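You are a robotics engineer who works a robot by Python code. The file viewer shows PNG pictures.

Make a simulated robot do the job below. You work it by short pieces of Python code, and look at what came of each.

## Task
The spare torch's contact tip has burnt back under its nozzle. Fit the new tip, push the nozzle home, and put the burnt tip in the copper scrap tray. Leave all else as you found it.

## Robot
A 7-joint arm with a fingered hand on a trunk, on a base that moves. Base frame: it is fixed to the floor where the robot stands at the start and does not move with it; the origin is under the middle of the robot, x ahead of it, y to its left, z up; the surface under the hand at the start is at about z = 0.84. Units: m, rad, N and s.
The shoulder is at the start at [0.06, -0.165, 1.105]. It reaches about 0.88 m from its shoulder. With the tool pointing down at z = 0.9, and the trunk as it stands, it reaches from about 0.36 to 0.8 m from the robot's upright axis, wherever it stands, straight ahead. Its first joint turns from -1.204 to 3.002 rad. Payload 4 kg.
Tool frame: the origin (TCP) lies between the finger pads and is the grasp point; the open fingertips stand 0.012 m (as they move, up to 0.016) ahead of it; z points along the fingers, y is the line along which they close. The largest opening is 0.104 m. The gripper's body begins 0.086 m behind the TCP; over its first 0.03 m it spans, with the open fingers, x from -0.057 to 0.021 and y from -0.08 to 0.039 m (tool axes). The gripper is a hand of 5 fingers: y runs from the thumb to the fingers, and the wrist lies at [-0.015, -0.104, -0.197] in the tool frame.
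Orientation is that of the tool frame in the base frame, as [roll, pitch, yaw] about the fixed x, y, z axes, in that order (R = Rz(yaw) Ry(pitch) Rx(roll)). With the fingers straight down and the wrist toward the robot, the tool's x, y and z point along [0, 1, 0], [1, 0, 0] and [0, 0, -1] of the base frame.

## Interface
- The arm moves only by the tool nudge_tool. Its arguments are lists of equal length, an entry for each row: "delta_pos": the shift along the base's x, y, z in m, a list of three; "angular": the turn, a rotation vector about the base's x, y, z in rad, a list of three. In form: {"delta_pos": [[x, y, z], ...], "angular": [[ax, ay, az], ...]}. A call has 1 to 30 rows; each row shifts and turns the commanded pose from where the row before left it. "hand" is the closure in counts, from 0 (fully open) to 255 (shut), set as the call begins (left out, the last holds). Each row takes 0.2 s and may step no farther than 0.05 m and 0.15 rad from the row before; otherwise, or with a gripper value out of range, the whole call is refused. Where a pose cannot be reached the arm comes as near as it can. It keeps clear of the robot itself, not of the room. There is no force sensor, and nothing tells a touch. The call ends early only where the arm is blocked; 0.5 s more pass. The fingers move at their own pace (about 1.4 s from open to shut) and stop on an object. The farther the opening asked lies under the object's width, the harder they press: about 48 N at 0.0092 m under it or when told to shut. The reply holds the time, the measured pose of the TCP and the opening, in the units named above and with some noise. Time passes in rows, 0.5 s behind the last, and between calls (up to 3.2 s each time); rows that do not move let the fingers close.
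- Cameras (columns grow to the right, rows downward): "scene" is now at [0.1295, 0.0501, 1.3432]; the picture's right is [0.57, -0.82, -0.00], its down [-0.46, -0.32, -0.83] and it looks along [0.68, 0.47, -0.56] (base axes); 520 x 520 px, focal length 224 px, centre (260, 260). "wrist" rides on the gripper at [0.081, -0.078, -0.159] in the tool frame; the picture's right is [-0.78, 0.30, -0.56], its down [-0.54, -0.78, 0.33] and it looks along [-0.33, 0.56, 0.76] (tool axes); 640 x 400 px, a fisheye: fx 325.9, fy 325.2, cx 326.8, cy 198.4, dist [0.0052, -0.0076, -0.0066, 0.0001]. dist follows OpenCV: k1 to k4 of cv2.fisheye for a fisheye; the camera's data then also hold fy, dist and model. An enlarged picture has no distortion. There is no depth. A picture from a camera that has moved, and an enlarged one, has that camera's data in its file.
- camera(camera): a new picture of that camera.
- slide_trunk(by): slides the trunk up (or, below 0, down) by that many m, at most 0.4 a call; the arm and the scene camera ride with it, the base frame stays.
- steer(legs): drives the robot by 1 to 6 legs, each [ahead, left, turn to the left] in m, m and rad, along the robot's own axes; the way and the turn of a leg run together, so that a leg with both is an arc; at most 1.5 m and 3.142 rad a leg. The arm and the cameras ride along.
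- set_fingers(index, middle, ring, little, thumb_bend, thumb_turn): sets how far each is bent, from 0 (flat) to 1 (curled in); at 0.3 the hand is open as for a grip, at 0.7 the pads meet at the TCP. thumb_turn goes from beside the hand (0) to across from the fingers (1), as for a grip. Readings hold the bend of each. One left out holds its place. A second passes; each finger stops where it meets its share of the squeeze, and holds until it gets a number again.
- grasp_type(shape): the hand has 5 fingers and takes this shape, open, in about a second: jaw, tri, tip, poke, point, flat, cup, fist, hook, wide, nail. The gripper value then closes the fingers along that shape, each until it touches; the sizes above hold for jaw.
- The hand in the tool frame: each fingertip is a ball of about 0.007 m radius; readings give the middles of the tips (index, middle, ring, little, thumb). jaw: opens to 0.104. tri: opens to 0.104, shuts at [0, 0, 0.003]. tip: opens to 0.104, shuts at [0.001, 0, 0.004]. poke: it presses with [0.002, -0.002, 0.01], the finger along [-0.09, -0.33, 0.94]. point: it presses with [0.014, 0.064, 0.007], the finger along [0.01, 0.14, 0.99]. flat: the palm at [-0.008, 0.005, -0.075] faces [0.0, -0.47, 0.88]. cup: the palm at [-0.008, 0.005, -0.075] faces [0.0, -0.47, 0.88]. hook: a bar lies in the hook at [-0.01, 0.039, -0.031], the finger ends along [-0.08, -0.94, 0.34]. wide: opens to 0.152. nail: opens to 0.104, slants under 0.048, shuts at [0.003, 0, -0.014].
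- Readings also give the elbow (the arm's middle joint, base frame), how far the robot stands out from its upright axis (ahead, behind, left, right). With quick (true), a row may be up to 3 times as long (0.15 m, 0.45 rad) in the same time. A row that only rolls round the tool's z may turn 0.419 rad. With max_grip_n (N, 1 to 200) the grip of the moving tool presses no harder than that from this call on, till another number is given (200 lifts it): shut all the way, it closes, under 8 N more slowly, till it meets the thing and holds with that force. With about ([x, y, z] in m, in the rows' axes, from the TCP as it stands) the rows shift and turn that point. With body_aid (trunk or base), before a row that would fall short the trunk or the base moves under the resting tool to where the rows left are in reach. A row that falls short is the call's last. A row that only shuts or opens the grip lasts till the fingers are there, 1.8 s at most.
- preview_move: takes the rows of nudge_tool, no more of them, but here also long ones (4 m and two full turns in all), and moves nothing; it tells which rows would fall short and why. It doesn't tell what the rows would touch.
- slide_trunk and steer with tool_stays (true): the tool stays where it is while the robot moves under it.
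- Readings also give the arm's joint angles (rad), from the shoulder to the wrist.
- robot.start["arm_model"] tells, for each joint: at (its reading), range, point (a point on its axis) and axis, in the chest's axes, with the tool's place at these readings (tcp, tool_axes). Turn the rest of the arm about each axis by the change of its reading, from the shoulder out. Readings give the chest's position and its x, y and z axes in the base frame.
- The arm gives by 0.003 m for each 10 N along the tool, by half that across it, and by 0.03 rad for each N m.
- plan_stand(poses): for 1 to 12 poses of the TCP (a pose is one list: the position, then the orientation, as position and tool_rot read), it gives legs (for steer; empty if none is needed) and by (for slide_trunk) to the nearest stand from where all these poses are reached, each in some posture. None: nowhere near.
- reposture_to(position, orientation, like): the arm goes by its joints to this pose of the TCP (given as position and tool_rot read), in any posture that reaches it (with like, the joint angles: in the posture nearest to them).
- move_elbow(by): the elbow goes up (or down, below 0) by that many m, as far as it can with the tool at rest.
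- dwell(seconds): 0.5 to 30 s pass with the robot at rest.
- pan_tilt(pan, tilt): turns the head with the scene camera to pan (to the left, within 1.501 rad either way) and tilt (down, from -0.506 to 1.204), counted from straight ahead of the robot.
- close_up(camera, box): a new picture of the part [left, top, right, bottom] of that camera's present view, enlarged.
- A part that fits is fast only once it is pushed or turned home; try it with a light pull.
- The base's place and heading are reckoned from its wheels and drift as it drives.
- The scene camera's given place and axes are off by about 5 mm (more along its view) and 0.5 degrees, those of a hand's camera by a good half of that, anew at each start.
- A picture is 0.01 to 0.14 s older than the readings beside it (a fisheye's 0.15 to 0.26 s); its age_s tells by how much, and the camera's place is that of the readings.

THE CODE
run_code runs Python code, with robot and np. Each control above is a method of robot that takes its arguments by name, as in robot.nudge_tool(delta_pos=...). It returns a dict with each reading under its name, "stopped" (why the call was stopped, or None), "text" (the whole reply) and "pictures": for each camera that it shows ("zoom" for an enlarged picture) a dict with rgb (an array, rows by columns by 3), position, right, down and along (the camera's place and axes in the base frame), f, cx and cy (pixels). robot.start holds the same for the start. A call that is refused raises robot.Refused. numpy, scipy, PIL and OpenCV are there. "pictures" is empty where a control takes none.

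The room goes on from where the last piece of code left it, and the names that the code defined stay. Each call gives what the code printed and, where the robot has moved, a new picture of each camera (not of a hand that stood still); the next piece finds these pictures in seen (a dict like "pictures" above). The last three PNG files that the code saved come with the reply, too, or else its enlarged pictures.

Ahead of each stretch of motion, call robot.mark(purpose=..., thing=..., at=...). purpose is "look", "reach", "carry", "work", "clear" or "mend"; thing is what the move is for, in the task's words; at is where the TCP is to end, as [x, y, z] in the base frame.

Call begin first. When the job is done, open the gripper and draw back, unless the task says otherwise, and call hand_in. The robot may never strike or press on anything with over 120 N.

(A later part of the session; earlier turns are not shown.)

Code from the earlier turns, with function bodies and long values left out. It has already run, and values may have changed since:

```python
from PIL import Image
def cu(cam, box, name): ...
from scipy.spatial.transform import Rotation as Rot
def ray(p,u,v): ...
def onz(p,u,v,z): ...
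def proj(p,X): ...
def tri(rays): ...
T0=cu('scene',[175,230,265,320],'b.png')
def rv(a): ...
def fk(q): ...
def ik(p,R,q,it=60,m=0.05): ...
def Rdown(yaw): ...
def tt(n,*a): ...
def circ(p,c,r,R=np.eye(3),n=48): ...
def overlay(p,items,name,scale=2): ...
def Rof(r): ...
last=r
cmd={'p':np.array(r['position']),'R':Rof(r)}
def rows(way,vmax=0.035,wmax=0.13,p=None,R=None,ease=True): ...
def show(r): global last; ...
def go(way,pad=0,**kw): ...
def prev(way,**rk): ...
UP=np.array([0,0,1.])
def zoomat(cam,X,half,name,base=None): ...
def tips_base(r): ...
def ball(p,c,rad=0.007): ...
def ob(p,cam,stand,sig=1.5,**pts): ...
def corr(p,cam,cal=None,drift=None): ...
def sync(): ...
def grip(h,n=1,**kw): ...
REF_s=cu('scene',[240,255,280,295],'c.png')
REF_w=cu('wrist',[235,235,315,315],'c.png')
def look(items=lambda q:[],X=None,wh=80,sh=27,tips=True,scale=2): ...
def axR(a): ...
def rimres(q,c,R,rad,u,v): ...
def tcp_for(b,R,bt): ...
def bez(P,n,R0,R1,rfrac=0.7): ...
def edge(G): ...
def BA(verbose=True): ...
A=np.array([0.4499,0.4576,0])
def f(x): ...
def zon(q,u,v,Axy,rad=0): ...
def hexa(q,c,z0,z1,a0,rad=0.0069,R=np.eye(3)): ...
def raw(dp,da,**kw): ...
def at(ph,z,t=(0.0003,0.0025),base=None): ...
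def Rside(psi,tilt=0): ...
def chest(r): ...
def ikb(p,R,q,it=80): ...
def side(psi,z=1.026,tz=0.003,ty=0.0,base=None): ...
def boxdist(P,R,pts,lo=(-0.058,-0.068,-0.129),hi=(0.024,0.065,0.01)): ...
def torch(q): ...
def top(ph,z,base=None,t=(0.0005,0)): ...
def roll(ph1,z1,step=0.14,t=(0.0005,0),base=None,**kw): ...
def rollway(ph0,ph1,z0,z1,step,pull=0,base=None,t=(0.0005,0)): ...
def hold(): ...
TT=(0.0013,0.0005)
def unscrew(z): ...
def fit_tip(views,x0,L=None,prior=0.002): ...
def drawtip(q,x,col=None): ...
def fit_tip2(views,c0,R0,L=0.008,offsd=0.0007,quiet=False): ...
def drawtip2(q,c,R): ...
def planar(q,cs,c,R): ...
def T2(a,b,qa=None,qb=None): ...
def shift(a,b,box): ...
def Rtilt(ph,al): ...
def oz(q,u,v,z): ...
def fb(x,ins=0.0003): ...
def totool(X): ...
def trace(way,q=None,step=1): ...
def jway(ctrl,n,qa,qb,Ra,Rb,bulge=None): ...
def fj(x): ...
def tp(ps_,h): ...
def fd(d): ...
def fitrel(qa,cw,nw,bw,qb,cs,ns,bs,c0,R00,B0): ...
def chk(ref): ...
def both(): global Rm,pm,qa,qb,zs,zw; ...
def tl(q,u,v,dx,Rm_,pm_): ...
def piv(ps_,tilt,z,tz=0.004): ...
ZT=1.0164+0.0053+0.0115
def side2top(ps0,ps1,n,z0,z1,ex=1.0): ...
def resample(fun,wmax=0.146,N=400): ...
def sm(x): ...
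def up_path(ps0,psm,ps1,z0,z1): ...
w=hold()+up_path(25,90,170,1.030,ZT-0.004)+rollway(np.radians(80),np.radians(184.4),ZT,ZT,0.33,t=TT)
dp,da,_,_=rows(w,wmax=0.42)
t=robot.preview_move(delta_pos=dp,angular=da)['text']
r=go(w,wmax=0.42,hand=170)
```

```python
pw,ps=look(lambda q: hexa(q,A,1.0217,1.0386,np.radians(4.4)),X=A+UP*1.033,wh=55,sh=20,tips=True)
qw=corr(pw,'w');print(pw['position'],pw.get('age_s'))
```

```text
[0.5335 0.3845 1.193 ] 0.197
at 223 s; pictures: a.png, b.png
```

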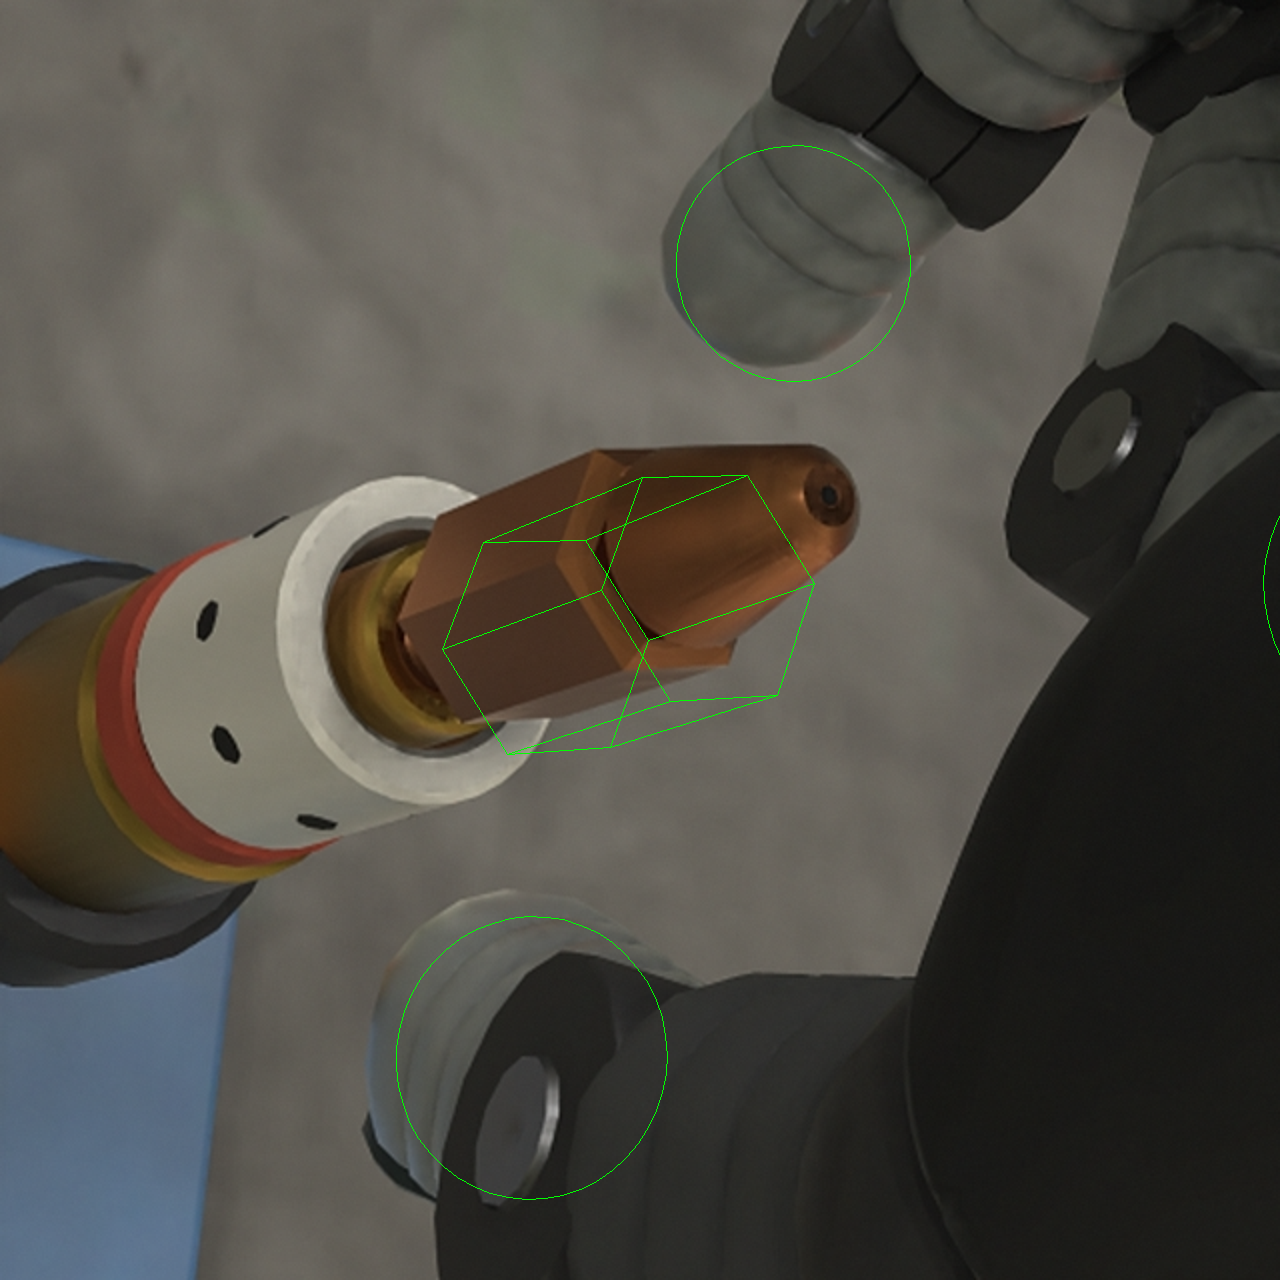

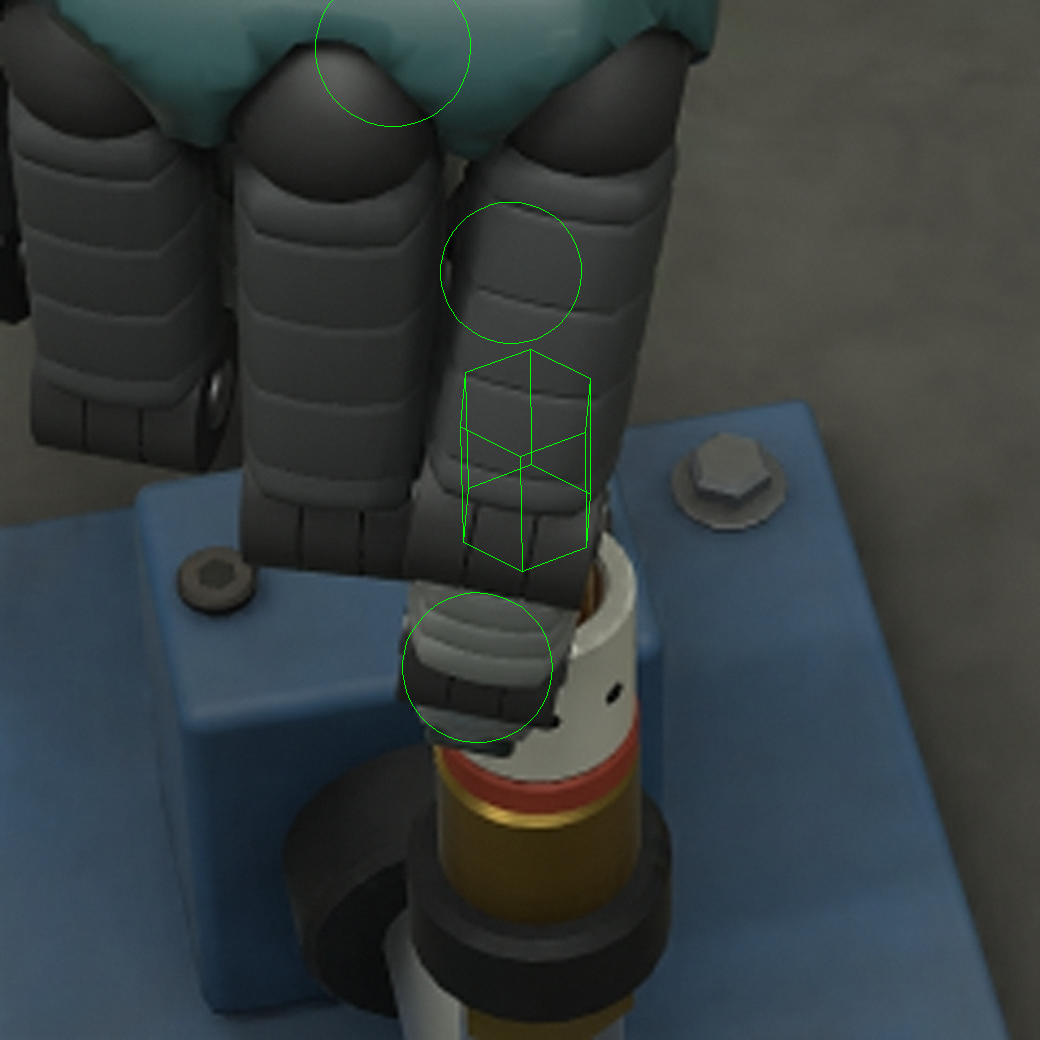

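```python
TT2=(0.0002,0.0005)
r=go([top(np.radians(184.4),ZT,t=TT2)],pad=1,hand=200);print(r['fingertips'])
pw,ps=look(lambda q: hexa(q,A,1.0217,1.0386,np.radians(4.4)),X=A+UP*1.033,wh=55,sh=20,tips=True)
qw=corr(pw,'w');Rm,pm=Rof(last),np.array(last['position']);print('axis in tool',totool(A+UP*1.03))
```

```text
t 224.3 stop None pos [0.45   0.4579 1.0354] err [-0.0004  0.0001  0.0022] yaw -3.067 rerr [ 0.0029  0.0008 -0.002 ] w 0.0263
  q [1.471, 0.518, -1.44, 1.347, 2.066, -1.906, -1.937] elbow [0.4013, 0.1966, 1.2157] bend [0.63, 0.93, 0.95, 0.96, 0.6, 1.0]
[[0.0004, 0.0171, 0.0033], [-0.0087, -0.0037, -0.0481], [-0.0249, -0.0066, -0.0563], [-0.0362, -0.0075, -0.061], [-0.0001, -0.0186, 0.0012]]
axis in tool [0.0003 0.0001 0.0054]
at 224 s; pictures: scene, wrist, a.png, b.png
```

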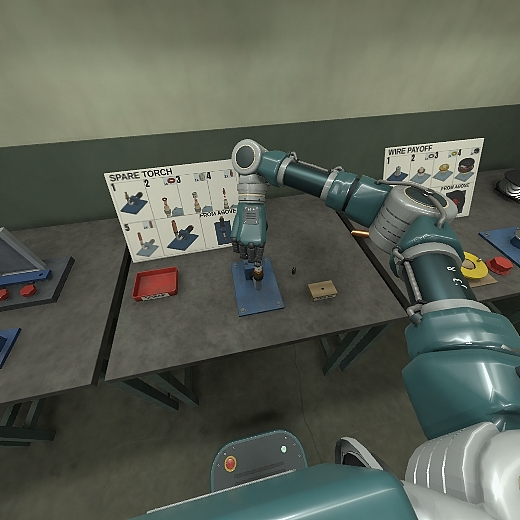

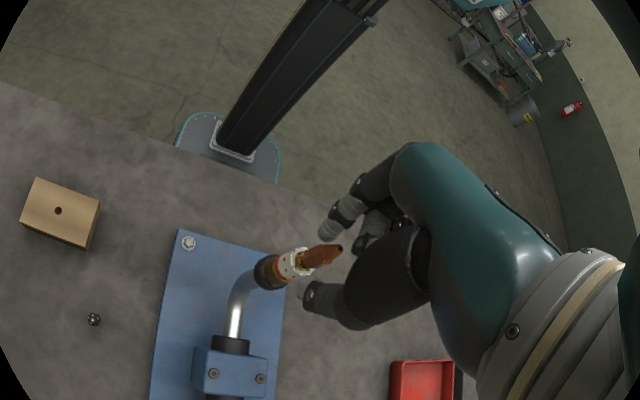

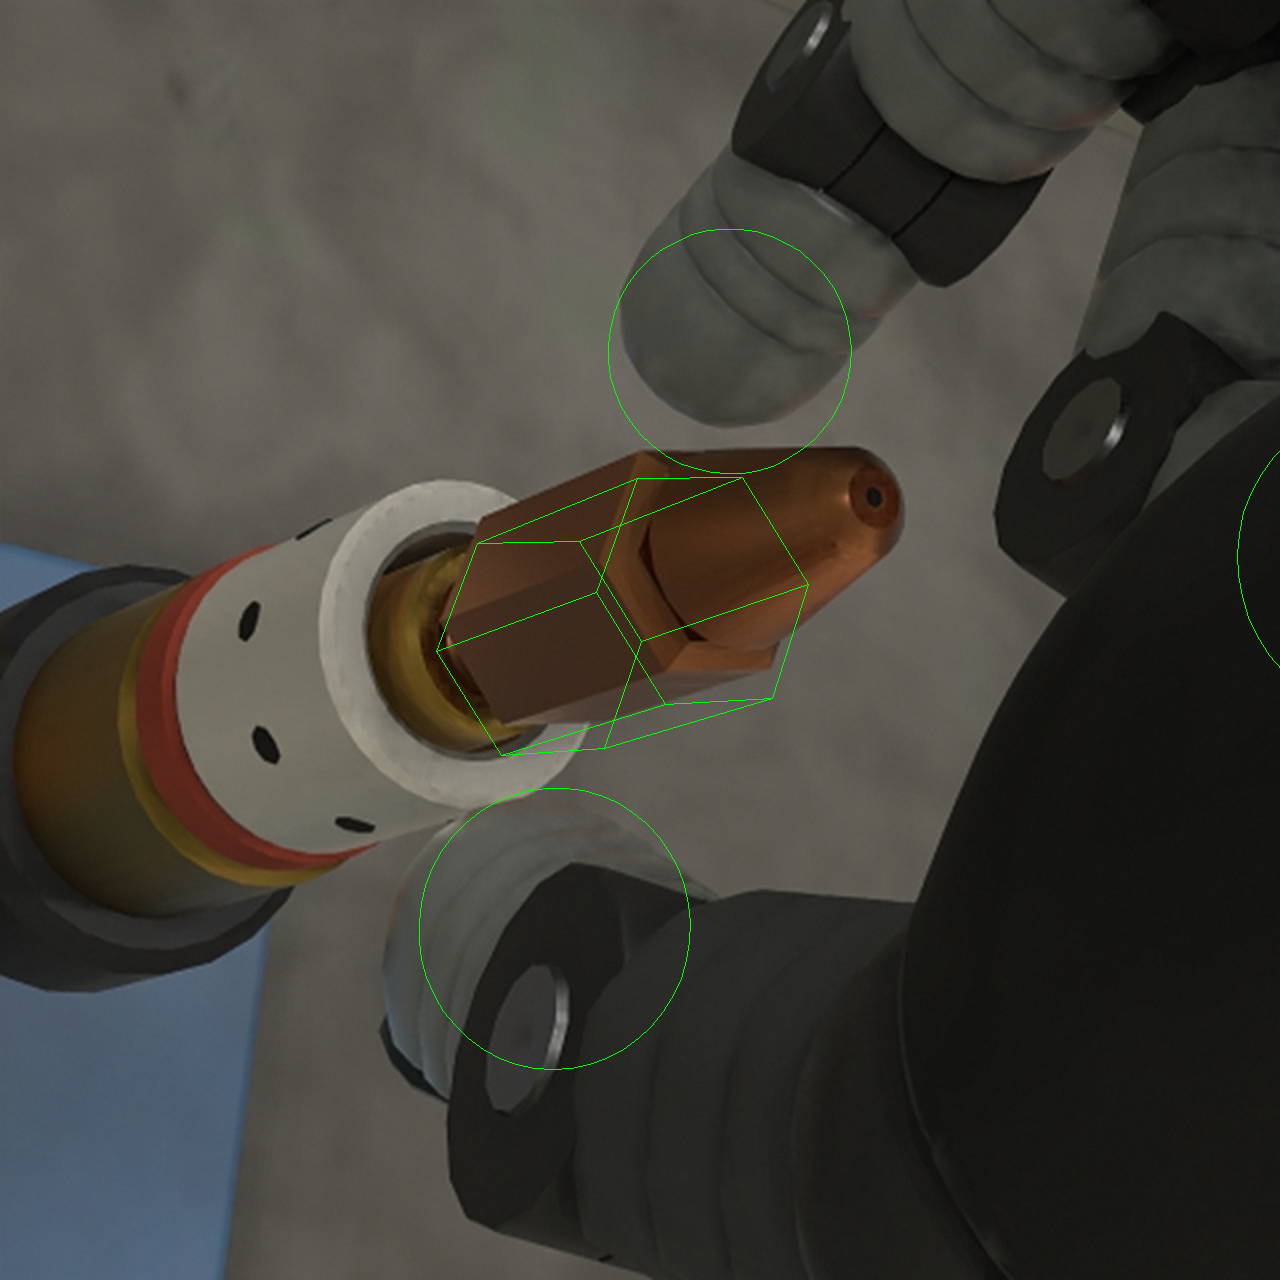

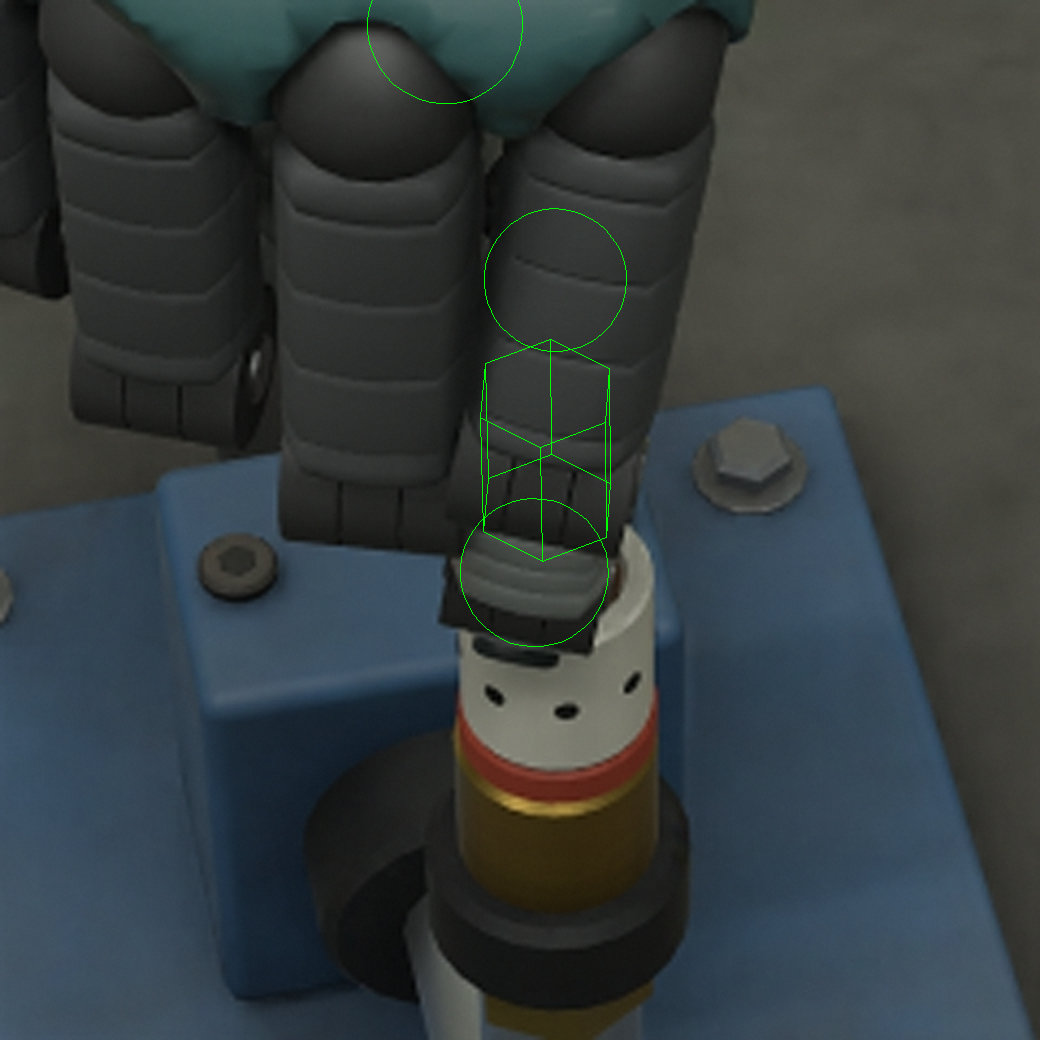

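```python
TS=(0.0006,0.0008);SA,SB=np.radians(184.4),np.radians(-55.6)
def screw(z,back=True,a=None,b=None,F=10):
    a=SA if a is None else a;b=SB if b is None else b
    if back:
        ph=np.arctan2(cmd['R'][1,1],cmd['R'][0,1])
        robot.mark(purpose='reach',thing='new tip',at=[float(x) for x in top(a,z,t=TS)[0]])
        w=rollway(ph,a-0.12,cmd['p'][2],z,0.34,t=TS)+[top(a,z,t=TS)]
        go(hold()+w,wmax=0.42,hand=175)
    robot.mark(purpose='work',thing='new tip',at=[float(x) for x in top(b,z-0.0007,t=TS)[0]])
    r=go(hold()+rollway(a,b,z,z-0.0007*(a-b)/4.19,0.2,t=TS),wmax=0.42,hand=255,max_grip_n=F,pad=1);print(r['fingertips'],r['chest position'])
    Z=zoomat('wrist',A+UP*1.027,55,'a.png');Image.fromarray(Z['rgb']).resize((1280,1280),Image.BICUBIC).save('a.png')
    S=zoomat('scene',A+UP*1.027,16,'b.png');return Z,S
K1=screw(ZT-0.0008,back=False)
```

```text
t 229.8 stop None pos [0.4507 0.4564 1.0326] err [ 0.0017 -0.0015  0.0009] yaw -0.975 rerr [-0.0001  0.0012 -0.0044] w 0.0057
  q [1.813, 0.421, -1.887, 1.85, 1.449, -1.894, 2.679] elbow [0.4004, 0.2275, 1.3123] bend [0.66, 1.0, 1.0, 1.0, 0.66, 1.0]
[[0.0009, 0.0101, 0.0054], [-0.0091, -0.0021, -0.0591], [-0.0249, -0.0036, -0.0651], [-0.0369, -0.0053, -0.0706], [-0.0004, -0.0121, 0.0021]] [-0.0421, 0.3728, 1.2405]
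at 230 s; pictures: scene, wrist, a.png, b.png
```

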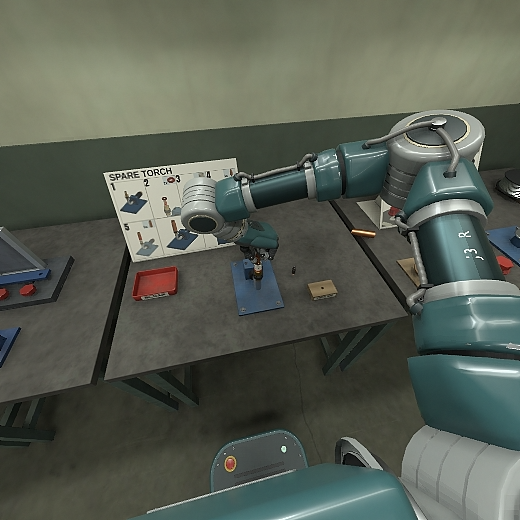

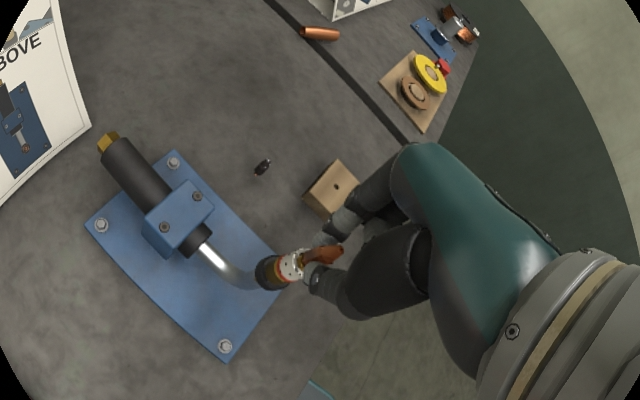

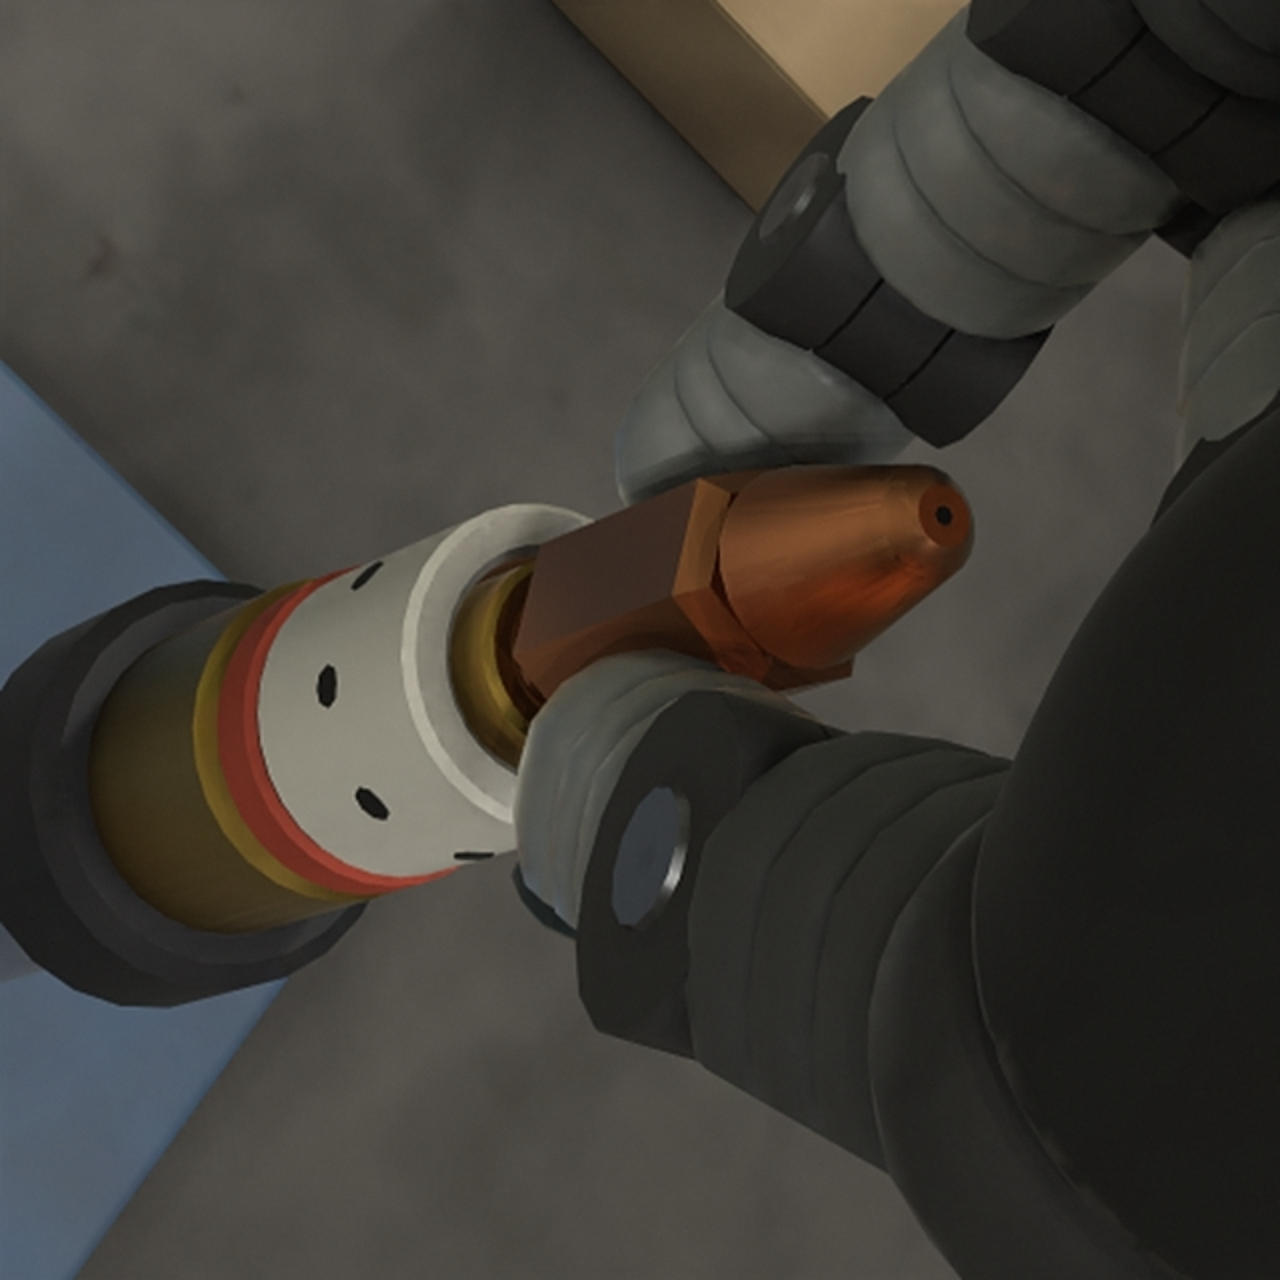

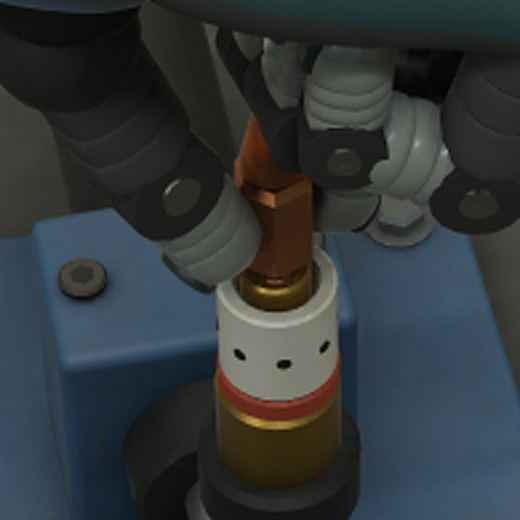

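```python
SA,SB=np.radians(188),np.radians(-53)
K2=screw(ZT-0.0015)
K3=screw(ZT-0.0022)
Image.fromarray(np.hstack([K1[1]['rgb'],K2[1]['rgb'],K3[1]['rgb']])).save('b.png')
```

```text
t 234.4 stop None pos [0.451  0.458  1.0349] err [ 0.0004 -0.0003  0.0032] yaw -3.008 rerr [ 0.0039  0.0011 -0.0058] w 0.0345
  q [1.593, 0.503, -1.67, 1.337, 2.169, -1.813, -2.063] elbow [0.4048, 0.2018, 1.2623] bend [0.56, 0.93, 0.95, 0.96, 0.56, 1.0]
t 240.5 stop None pos [0.4477 0.4578 1.0328] err [-0.0012 -0.0001  0.0018] yaw -0.930 rerr [ 0.0001 -0.0012 -0.0048] w 0.0055
  q [1.857, 0.403, -1.976, 1.874, 1.45, -1.801, 2.676] elbow [0.3989, 0.2339, 1.3364] bend [0.64, 1.0, 1.0, 1.0, 0.68, 1.0]
[[0.0006, 0.0119, 0.0055], [-0.0076, -0.0018, -0.0583], [-0.0254, -0.0046, -0.0665], [-0.0369, -0.0052, -0.0705], [-0.0003, -0.0097, 0.002]] [-0.0424, 0.3734, 1.2545]
t 245.1 stop None pos [0.4506 0.4585 1.0335] err [-0.      0.0002  0.0025] yaw -3.003 rerr [ 0.0043 -0.002  -0.0008] w 0.0333
  q [1.562, 0.506, -1.641, 1.34, 2.14, -1.819, -2.058] elbow [0.4046, 0.2013, 1.2541] bend [0.56, 0.93, 0.95, 0.96, 0.57, 1.0]
t 251.8 stop None pos [0.4484 0.4584 1.0327] err [-0.0005  0.0005  0.0024] yaw -0.922 rerr [ 0.0047 -0.0002  0.0032] w 0.0084
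  q [1.808, 0.415, -1.936, 1.874, 1.41, -1.829, 2.667] elbow [0.3997, 0.2309, 1.3293] bend [0.65, 1.0, 1.0, 1.0, 0.67, 1.0]
[[0.0014, 0.0119, 0.0043], [-0.0083, -0.002, -0.0588], [-0.0258, -0.005, -0.0656], [-0.0375, -0.0047, -0.0705], [0.0013, -0.0086, 0.0017]] [-0.0406, 0.372, 1.2593]
at 252 s; pictures: scene, wrist, a.png, b.png
```

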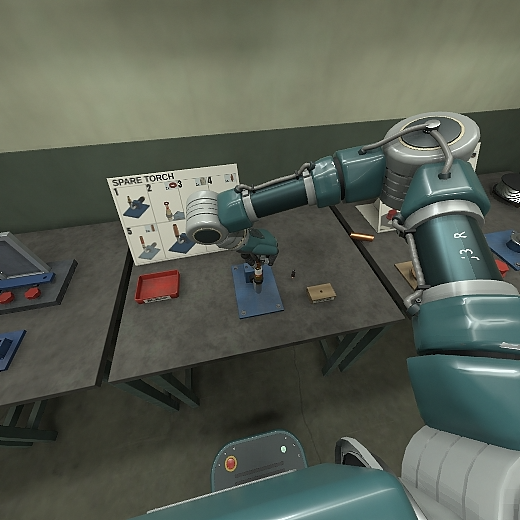

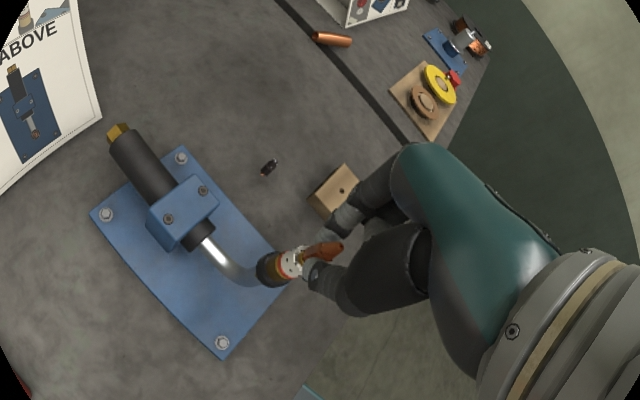

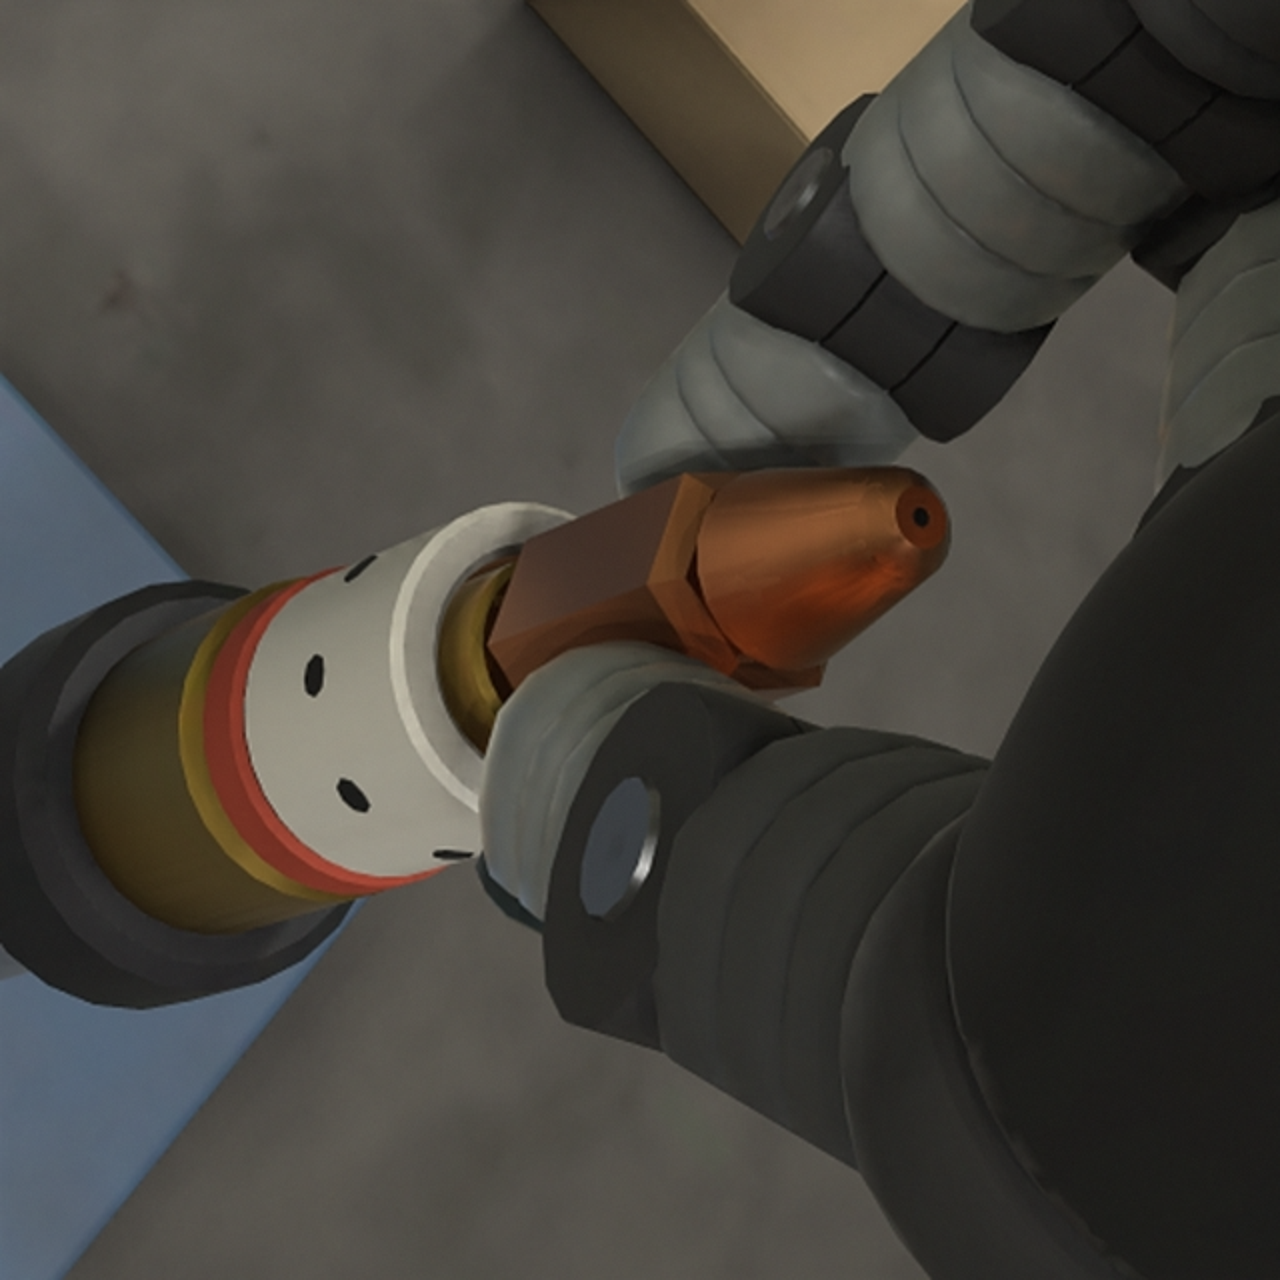

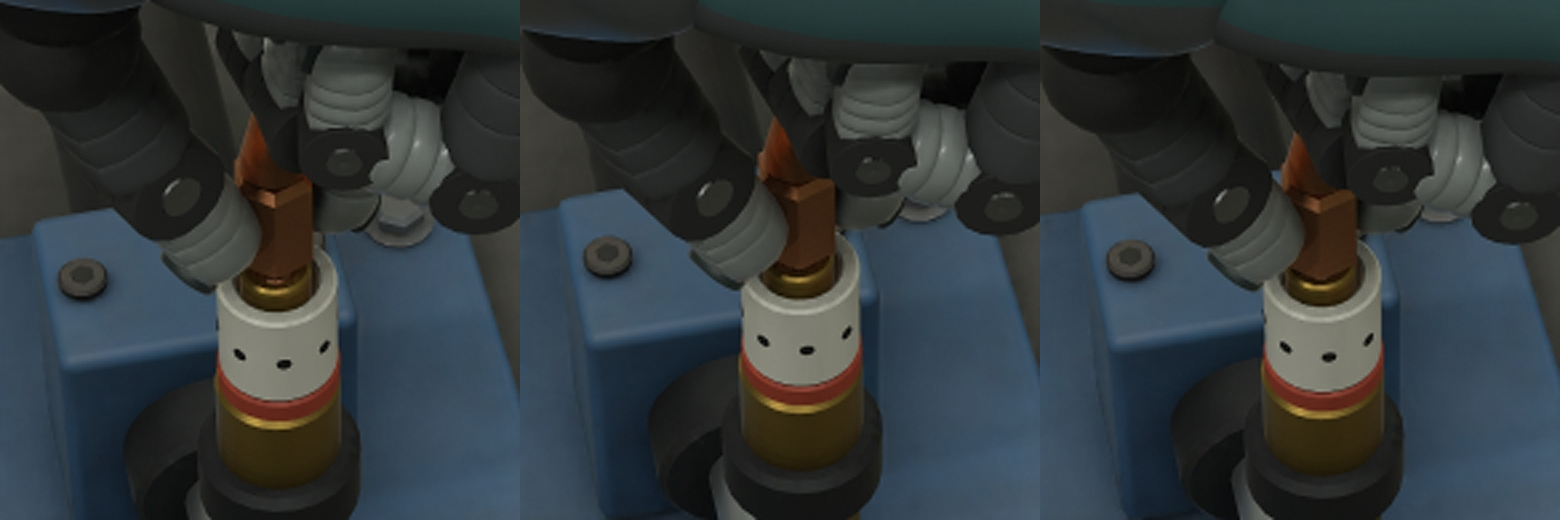

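```python
SA,SB=np.radians(190),np.radians(-52)
K4=screw(ZT-0.0036)
K5=screw(ZT-0.0043)
Image.fromarray(np.hstack([K3[1]['rgb'],K4[1]['rgb'],K5[1]['rgb']])).save('b.png')
```

```text
t 256.4 stop None pos [0.4483 0.4599 1.032 ] err [-0.0023  0.0016  0.0024] yaw -2.964 rerr [0.0063 0.0048 0.0033] w 0.0339
  q [1.566, 0.499, -1.653, 1.34, 2.14, -1.824, -2.093] elbow [0.4048, 0.203, 1.2553] bend [0.57, 0.93, 0.95, 0.96, 0.57, 1.0]
t 262.5 stop None pos [0.4491 0.4561 1.0317] err [ 0.0002 -0.0018  0.0028] yaw -0.907 rerr [ 0.0001 -0.0012  0.0008] w 0.0068
  q [1.824, 0.412, -1.96, 1.88, 1.41, -1.808, 2.658] elbow [0.401, 0.2286, 1.331] bend [0.66, 1.0, 1.0, 1.0, 0.66, 1.0]
[[0.0017, 0.0103, 0.0049], [-0.0084, -0.0023, -0.0581], [-0.0245, -0.0049, -0.0652], [-0.0374, -0.0061, -0.0702], [0.0024, -0.0122, 0.0024]] [-0.0412, 0.3728, 1.2605]
t 267.2 stop None pos [0.4498 0.4586 1.0322] err [-0.0008  0.0003  0.0033] yaw -2.963 rerr [ 0.0054 -0.0017  0.0043] w 0.0325
  q [1.557, 0.496, -1.641, 1.337, 2.128, -1.831, -2.091] elbow [0.4058, 0.206, 1.2562] bend [0.56, 0.93, 0.95, 0.96, 0.58, 1.0]
t 273.6 stop None pos [0.448  0.4593 1.0319] err [-0.0009  0.0014  0.0037] yaw -0.906 rerr [0.0027 0.0008 0.0018] w 0.0073
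  q [1.777, 0.422, -1.916, 1.874, 1.377, -1.841, 2.653] elbow [0.4029, 0.2266, 1.3218] bend [0.64, 1.0, 1.0, 1.0, 0.68, 1.0]
[[0.0005, 0.0132, 0.0041], [-0.008, -0.0021, -0.0592], [-0.0246, -0.0033, -0.0656], [-0.0371, -0.0059, -0.071], [0.0009, -0.009, 0.0038]] [-0.0417, 0.3736, 1.263]
at 274 s; pictures: scene, wrist, a.png, b.png
```

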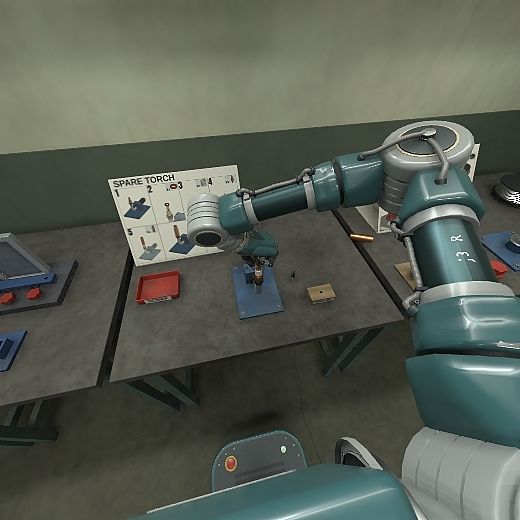

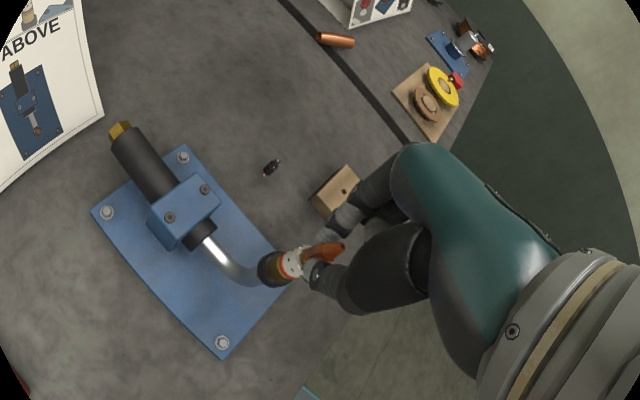

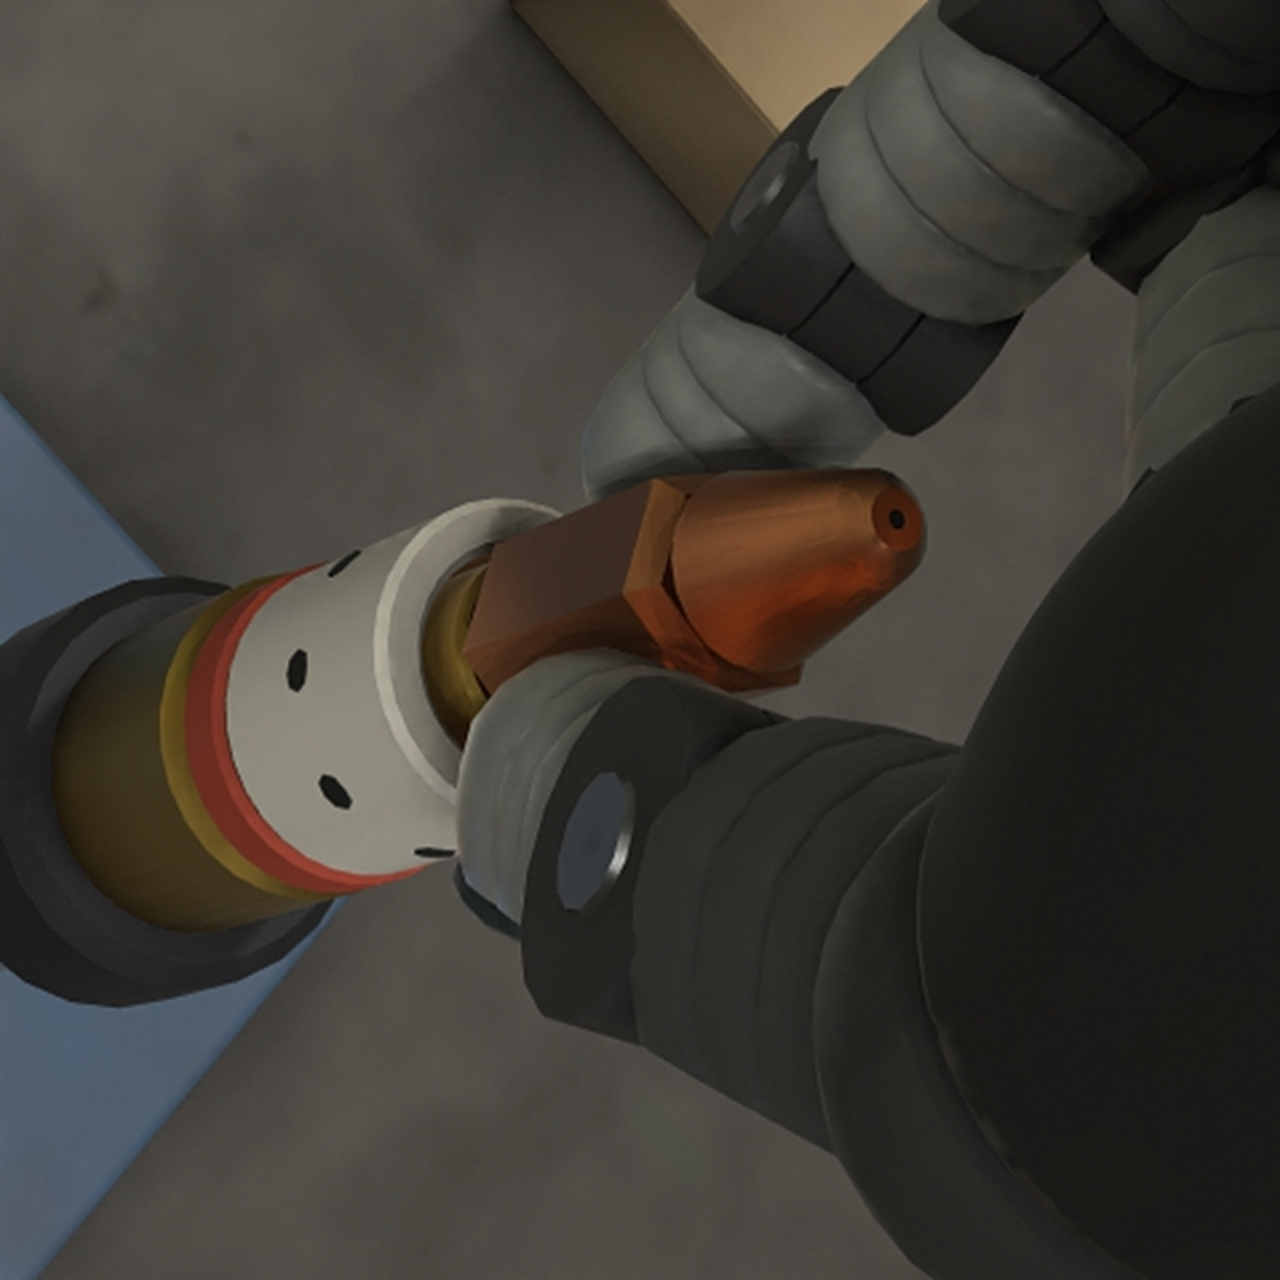

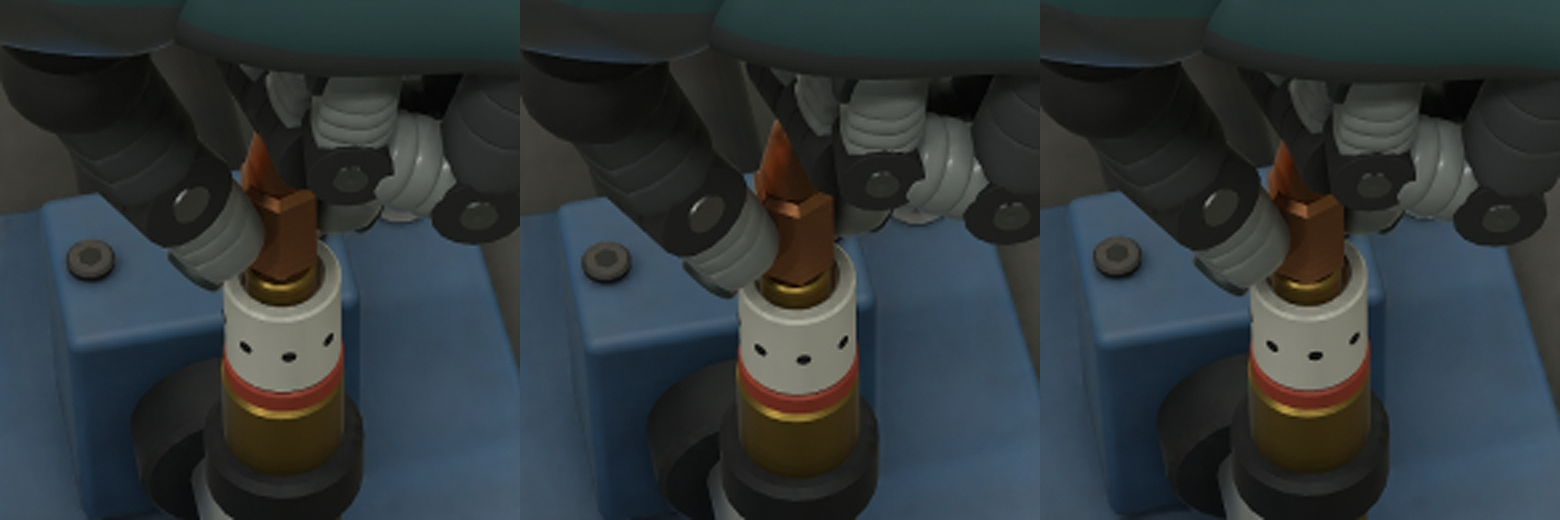

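```python
for n in ('T0','T2','N2','REF_s','REF_w'):
    v=globals()[n];print(n,type(v),(v['rgb'].shape,np.round(v['position'],3),round(v['f'])) if isinstance(v,dict) and 'rgb' in v else '')
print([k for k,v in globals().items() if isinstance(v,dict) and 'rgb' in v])
Image.fromarray(T0['rgb']).resize((1040,1040),Image.BICUBIC).save('a.png');Image.fromarray(T2['rgb']).resize((1040,1040),Image.BICUBIC).save('b.png')
Image.fromarray(K5[1]['rgb']).resize((1040,1040),Image.BICUBIC).save('c.png')
```

```text
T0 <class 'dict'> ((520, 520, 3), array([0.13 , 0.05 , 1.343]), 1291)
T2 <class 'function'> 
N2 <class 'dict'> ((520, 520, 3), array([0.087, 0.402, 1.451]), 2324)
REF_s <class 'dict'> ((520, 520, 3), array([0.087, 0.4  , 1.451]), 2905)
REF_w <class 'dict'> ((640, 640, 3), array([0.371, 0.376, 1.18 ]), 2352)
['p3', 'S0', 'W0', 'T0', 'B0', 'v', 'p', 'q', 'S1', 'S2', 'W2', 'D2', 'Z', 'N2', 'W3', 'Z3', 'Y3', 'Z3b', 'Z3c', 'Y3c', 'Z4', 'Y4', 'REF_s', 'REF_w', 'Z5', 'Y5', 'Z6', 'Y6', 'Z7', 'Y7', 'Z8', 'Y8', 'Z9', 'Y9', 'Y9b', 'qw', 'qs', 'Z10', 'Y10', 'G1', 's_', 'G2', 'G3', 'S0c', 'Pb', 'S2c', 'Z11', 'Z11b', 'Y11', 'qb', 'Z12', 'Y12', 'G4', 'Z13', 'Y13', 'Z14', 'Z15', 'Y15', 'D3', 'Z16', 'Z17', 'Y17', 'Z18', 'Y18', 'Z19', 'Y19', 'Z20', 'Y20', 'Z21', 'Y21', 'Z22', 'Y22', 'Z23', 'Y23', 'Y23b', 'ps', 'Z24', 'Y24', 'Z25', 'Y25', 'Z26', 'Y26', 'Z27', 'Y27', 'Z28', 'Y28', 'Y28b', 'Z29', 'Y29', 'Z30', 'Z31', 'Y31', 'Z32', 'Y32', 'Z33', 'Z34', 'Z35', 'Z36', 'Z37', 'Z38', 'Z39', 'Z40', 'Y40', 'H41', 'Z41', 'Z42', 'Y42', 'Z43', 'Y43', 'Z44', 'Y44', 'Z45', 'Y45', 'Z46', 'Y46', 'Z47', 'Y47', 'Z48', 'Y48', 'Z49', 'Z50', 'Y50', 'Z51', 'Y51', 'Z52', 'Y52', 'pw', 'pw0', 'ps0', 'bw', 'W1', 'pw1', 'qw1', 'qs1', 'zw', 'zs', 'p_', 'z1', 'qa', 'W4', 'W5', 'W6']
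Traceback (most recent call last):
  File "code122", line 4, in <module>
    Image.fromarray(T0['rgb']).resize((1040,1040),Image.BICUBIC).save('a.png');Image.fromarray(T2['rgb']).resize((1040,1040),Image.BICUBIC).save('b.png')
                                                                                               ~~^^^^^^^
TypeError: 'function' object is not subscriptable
at 274 s; pictures: a.png
```

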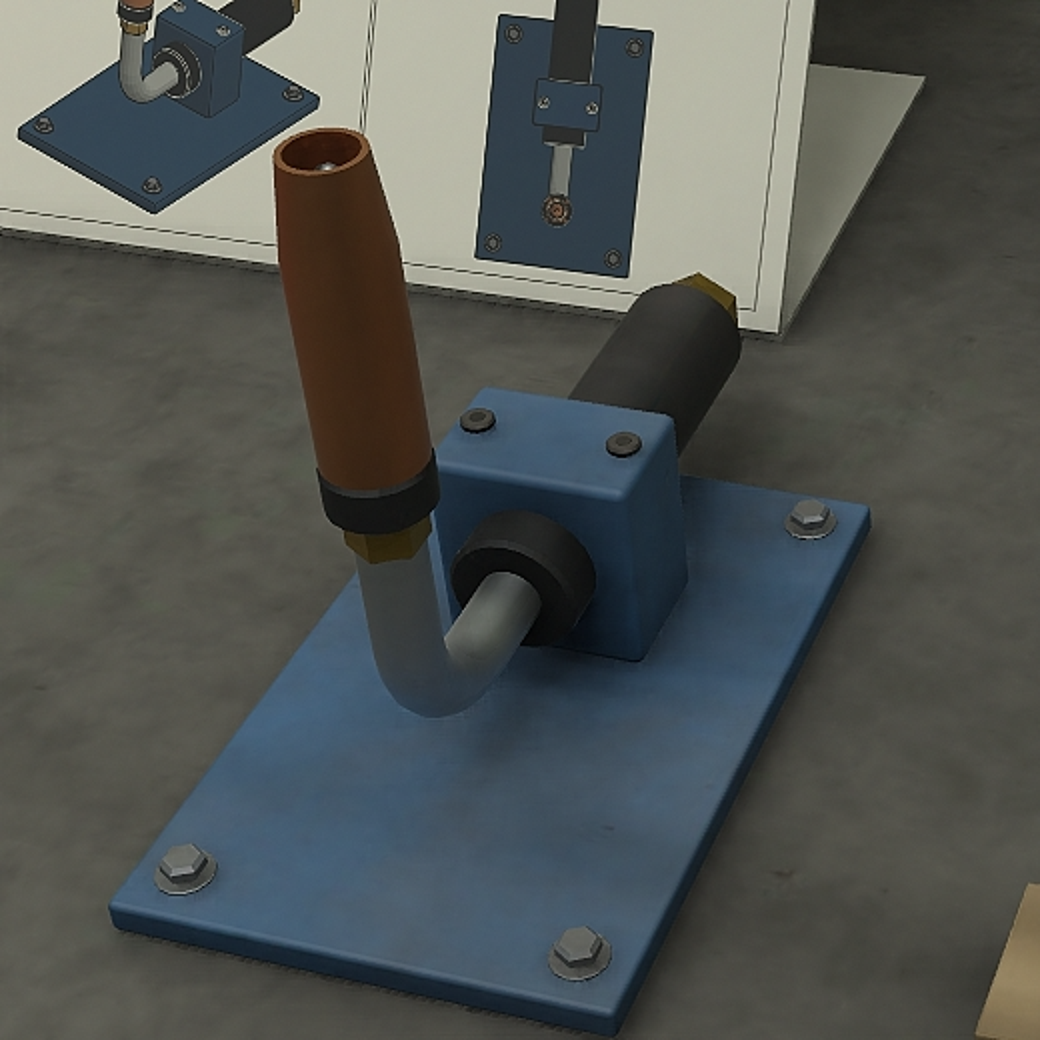

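```python
Image.fromarray(REF_s['rgb']).resize((1040,1040),Image.BICUBIC).save('a.png');Image.fromarray(REF_w['rgb']).resize((1280,1280),Image.BICUBIC).save('b.png')
Image.fromarray(K5[1]['rgb']).resize((1040,1040),Image.BICUBIC).save('c.png');print(K5[1]['f'],K5[1]['position'],K5[0]['f'])
```

```text
3575.6 [0.0854 0.4009 1.4802] 1795.1
at 274 s; pictures: a.png, b.png, c.png
```

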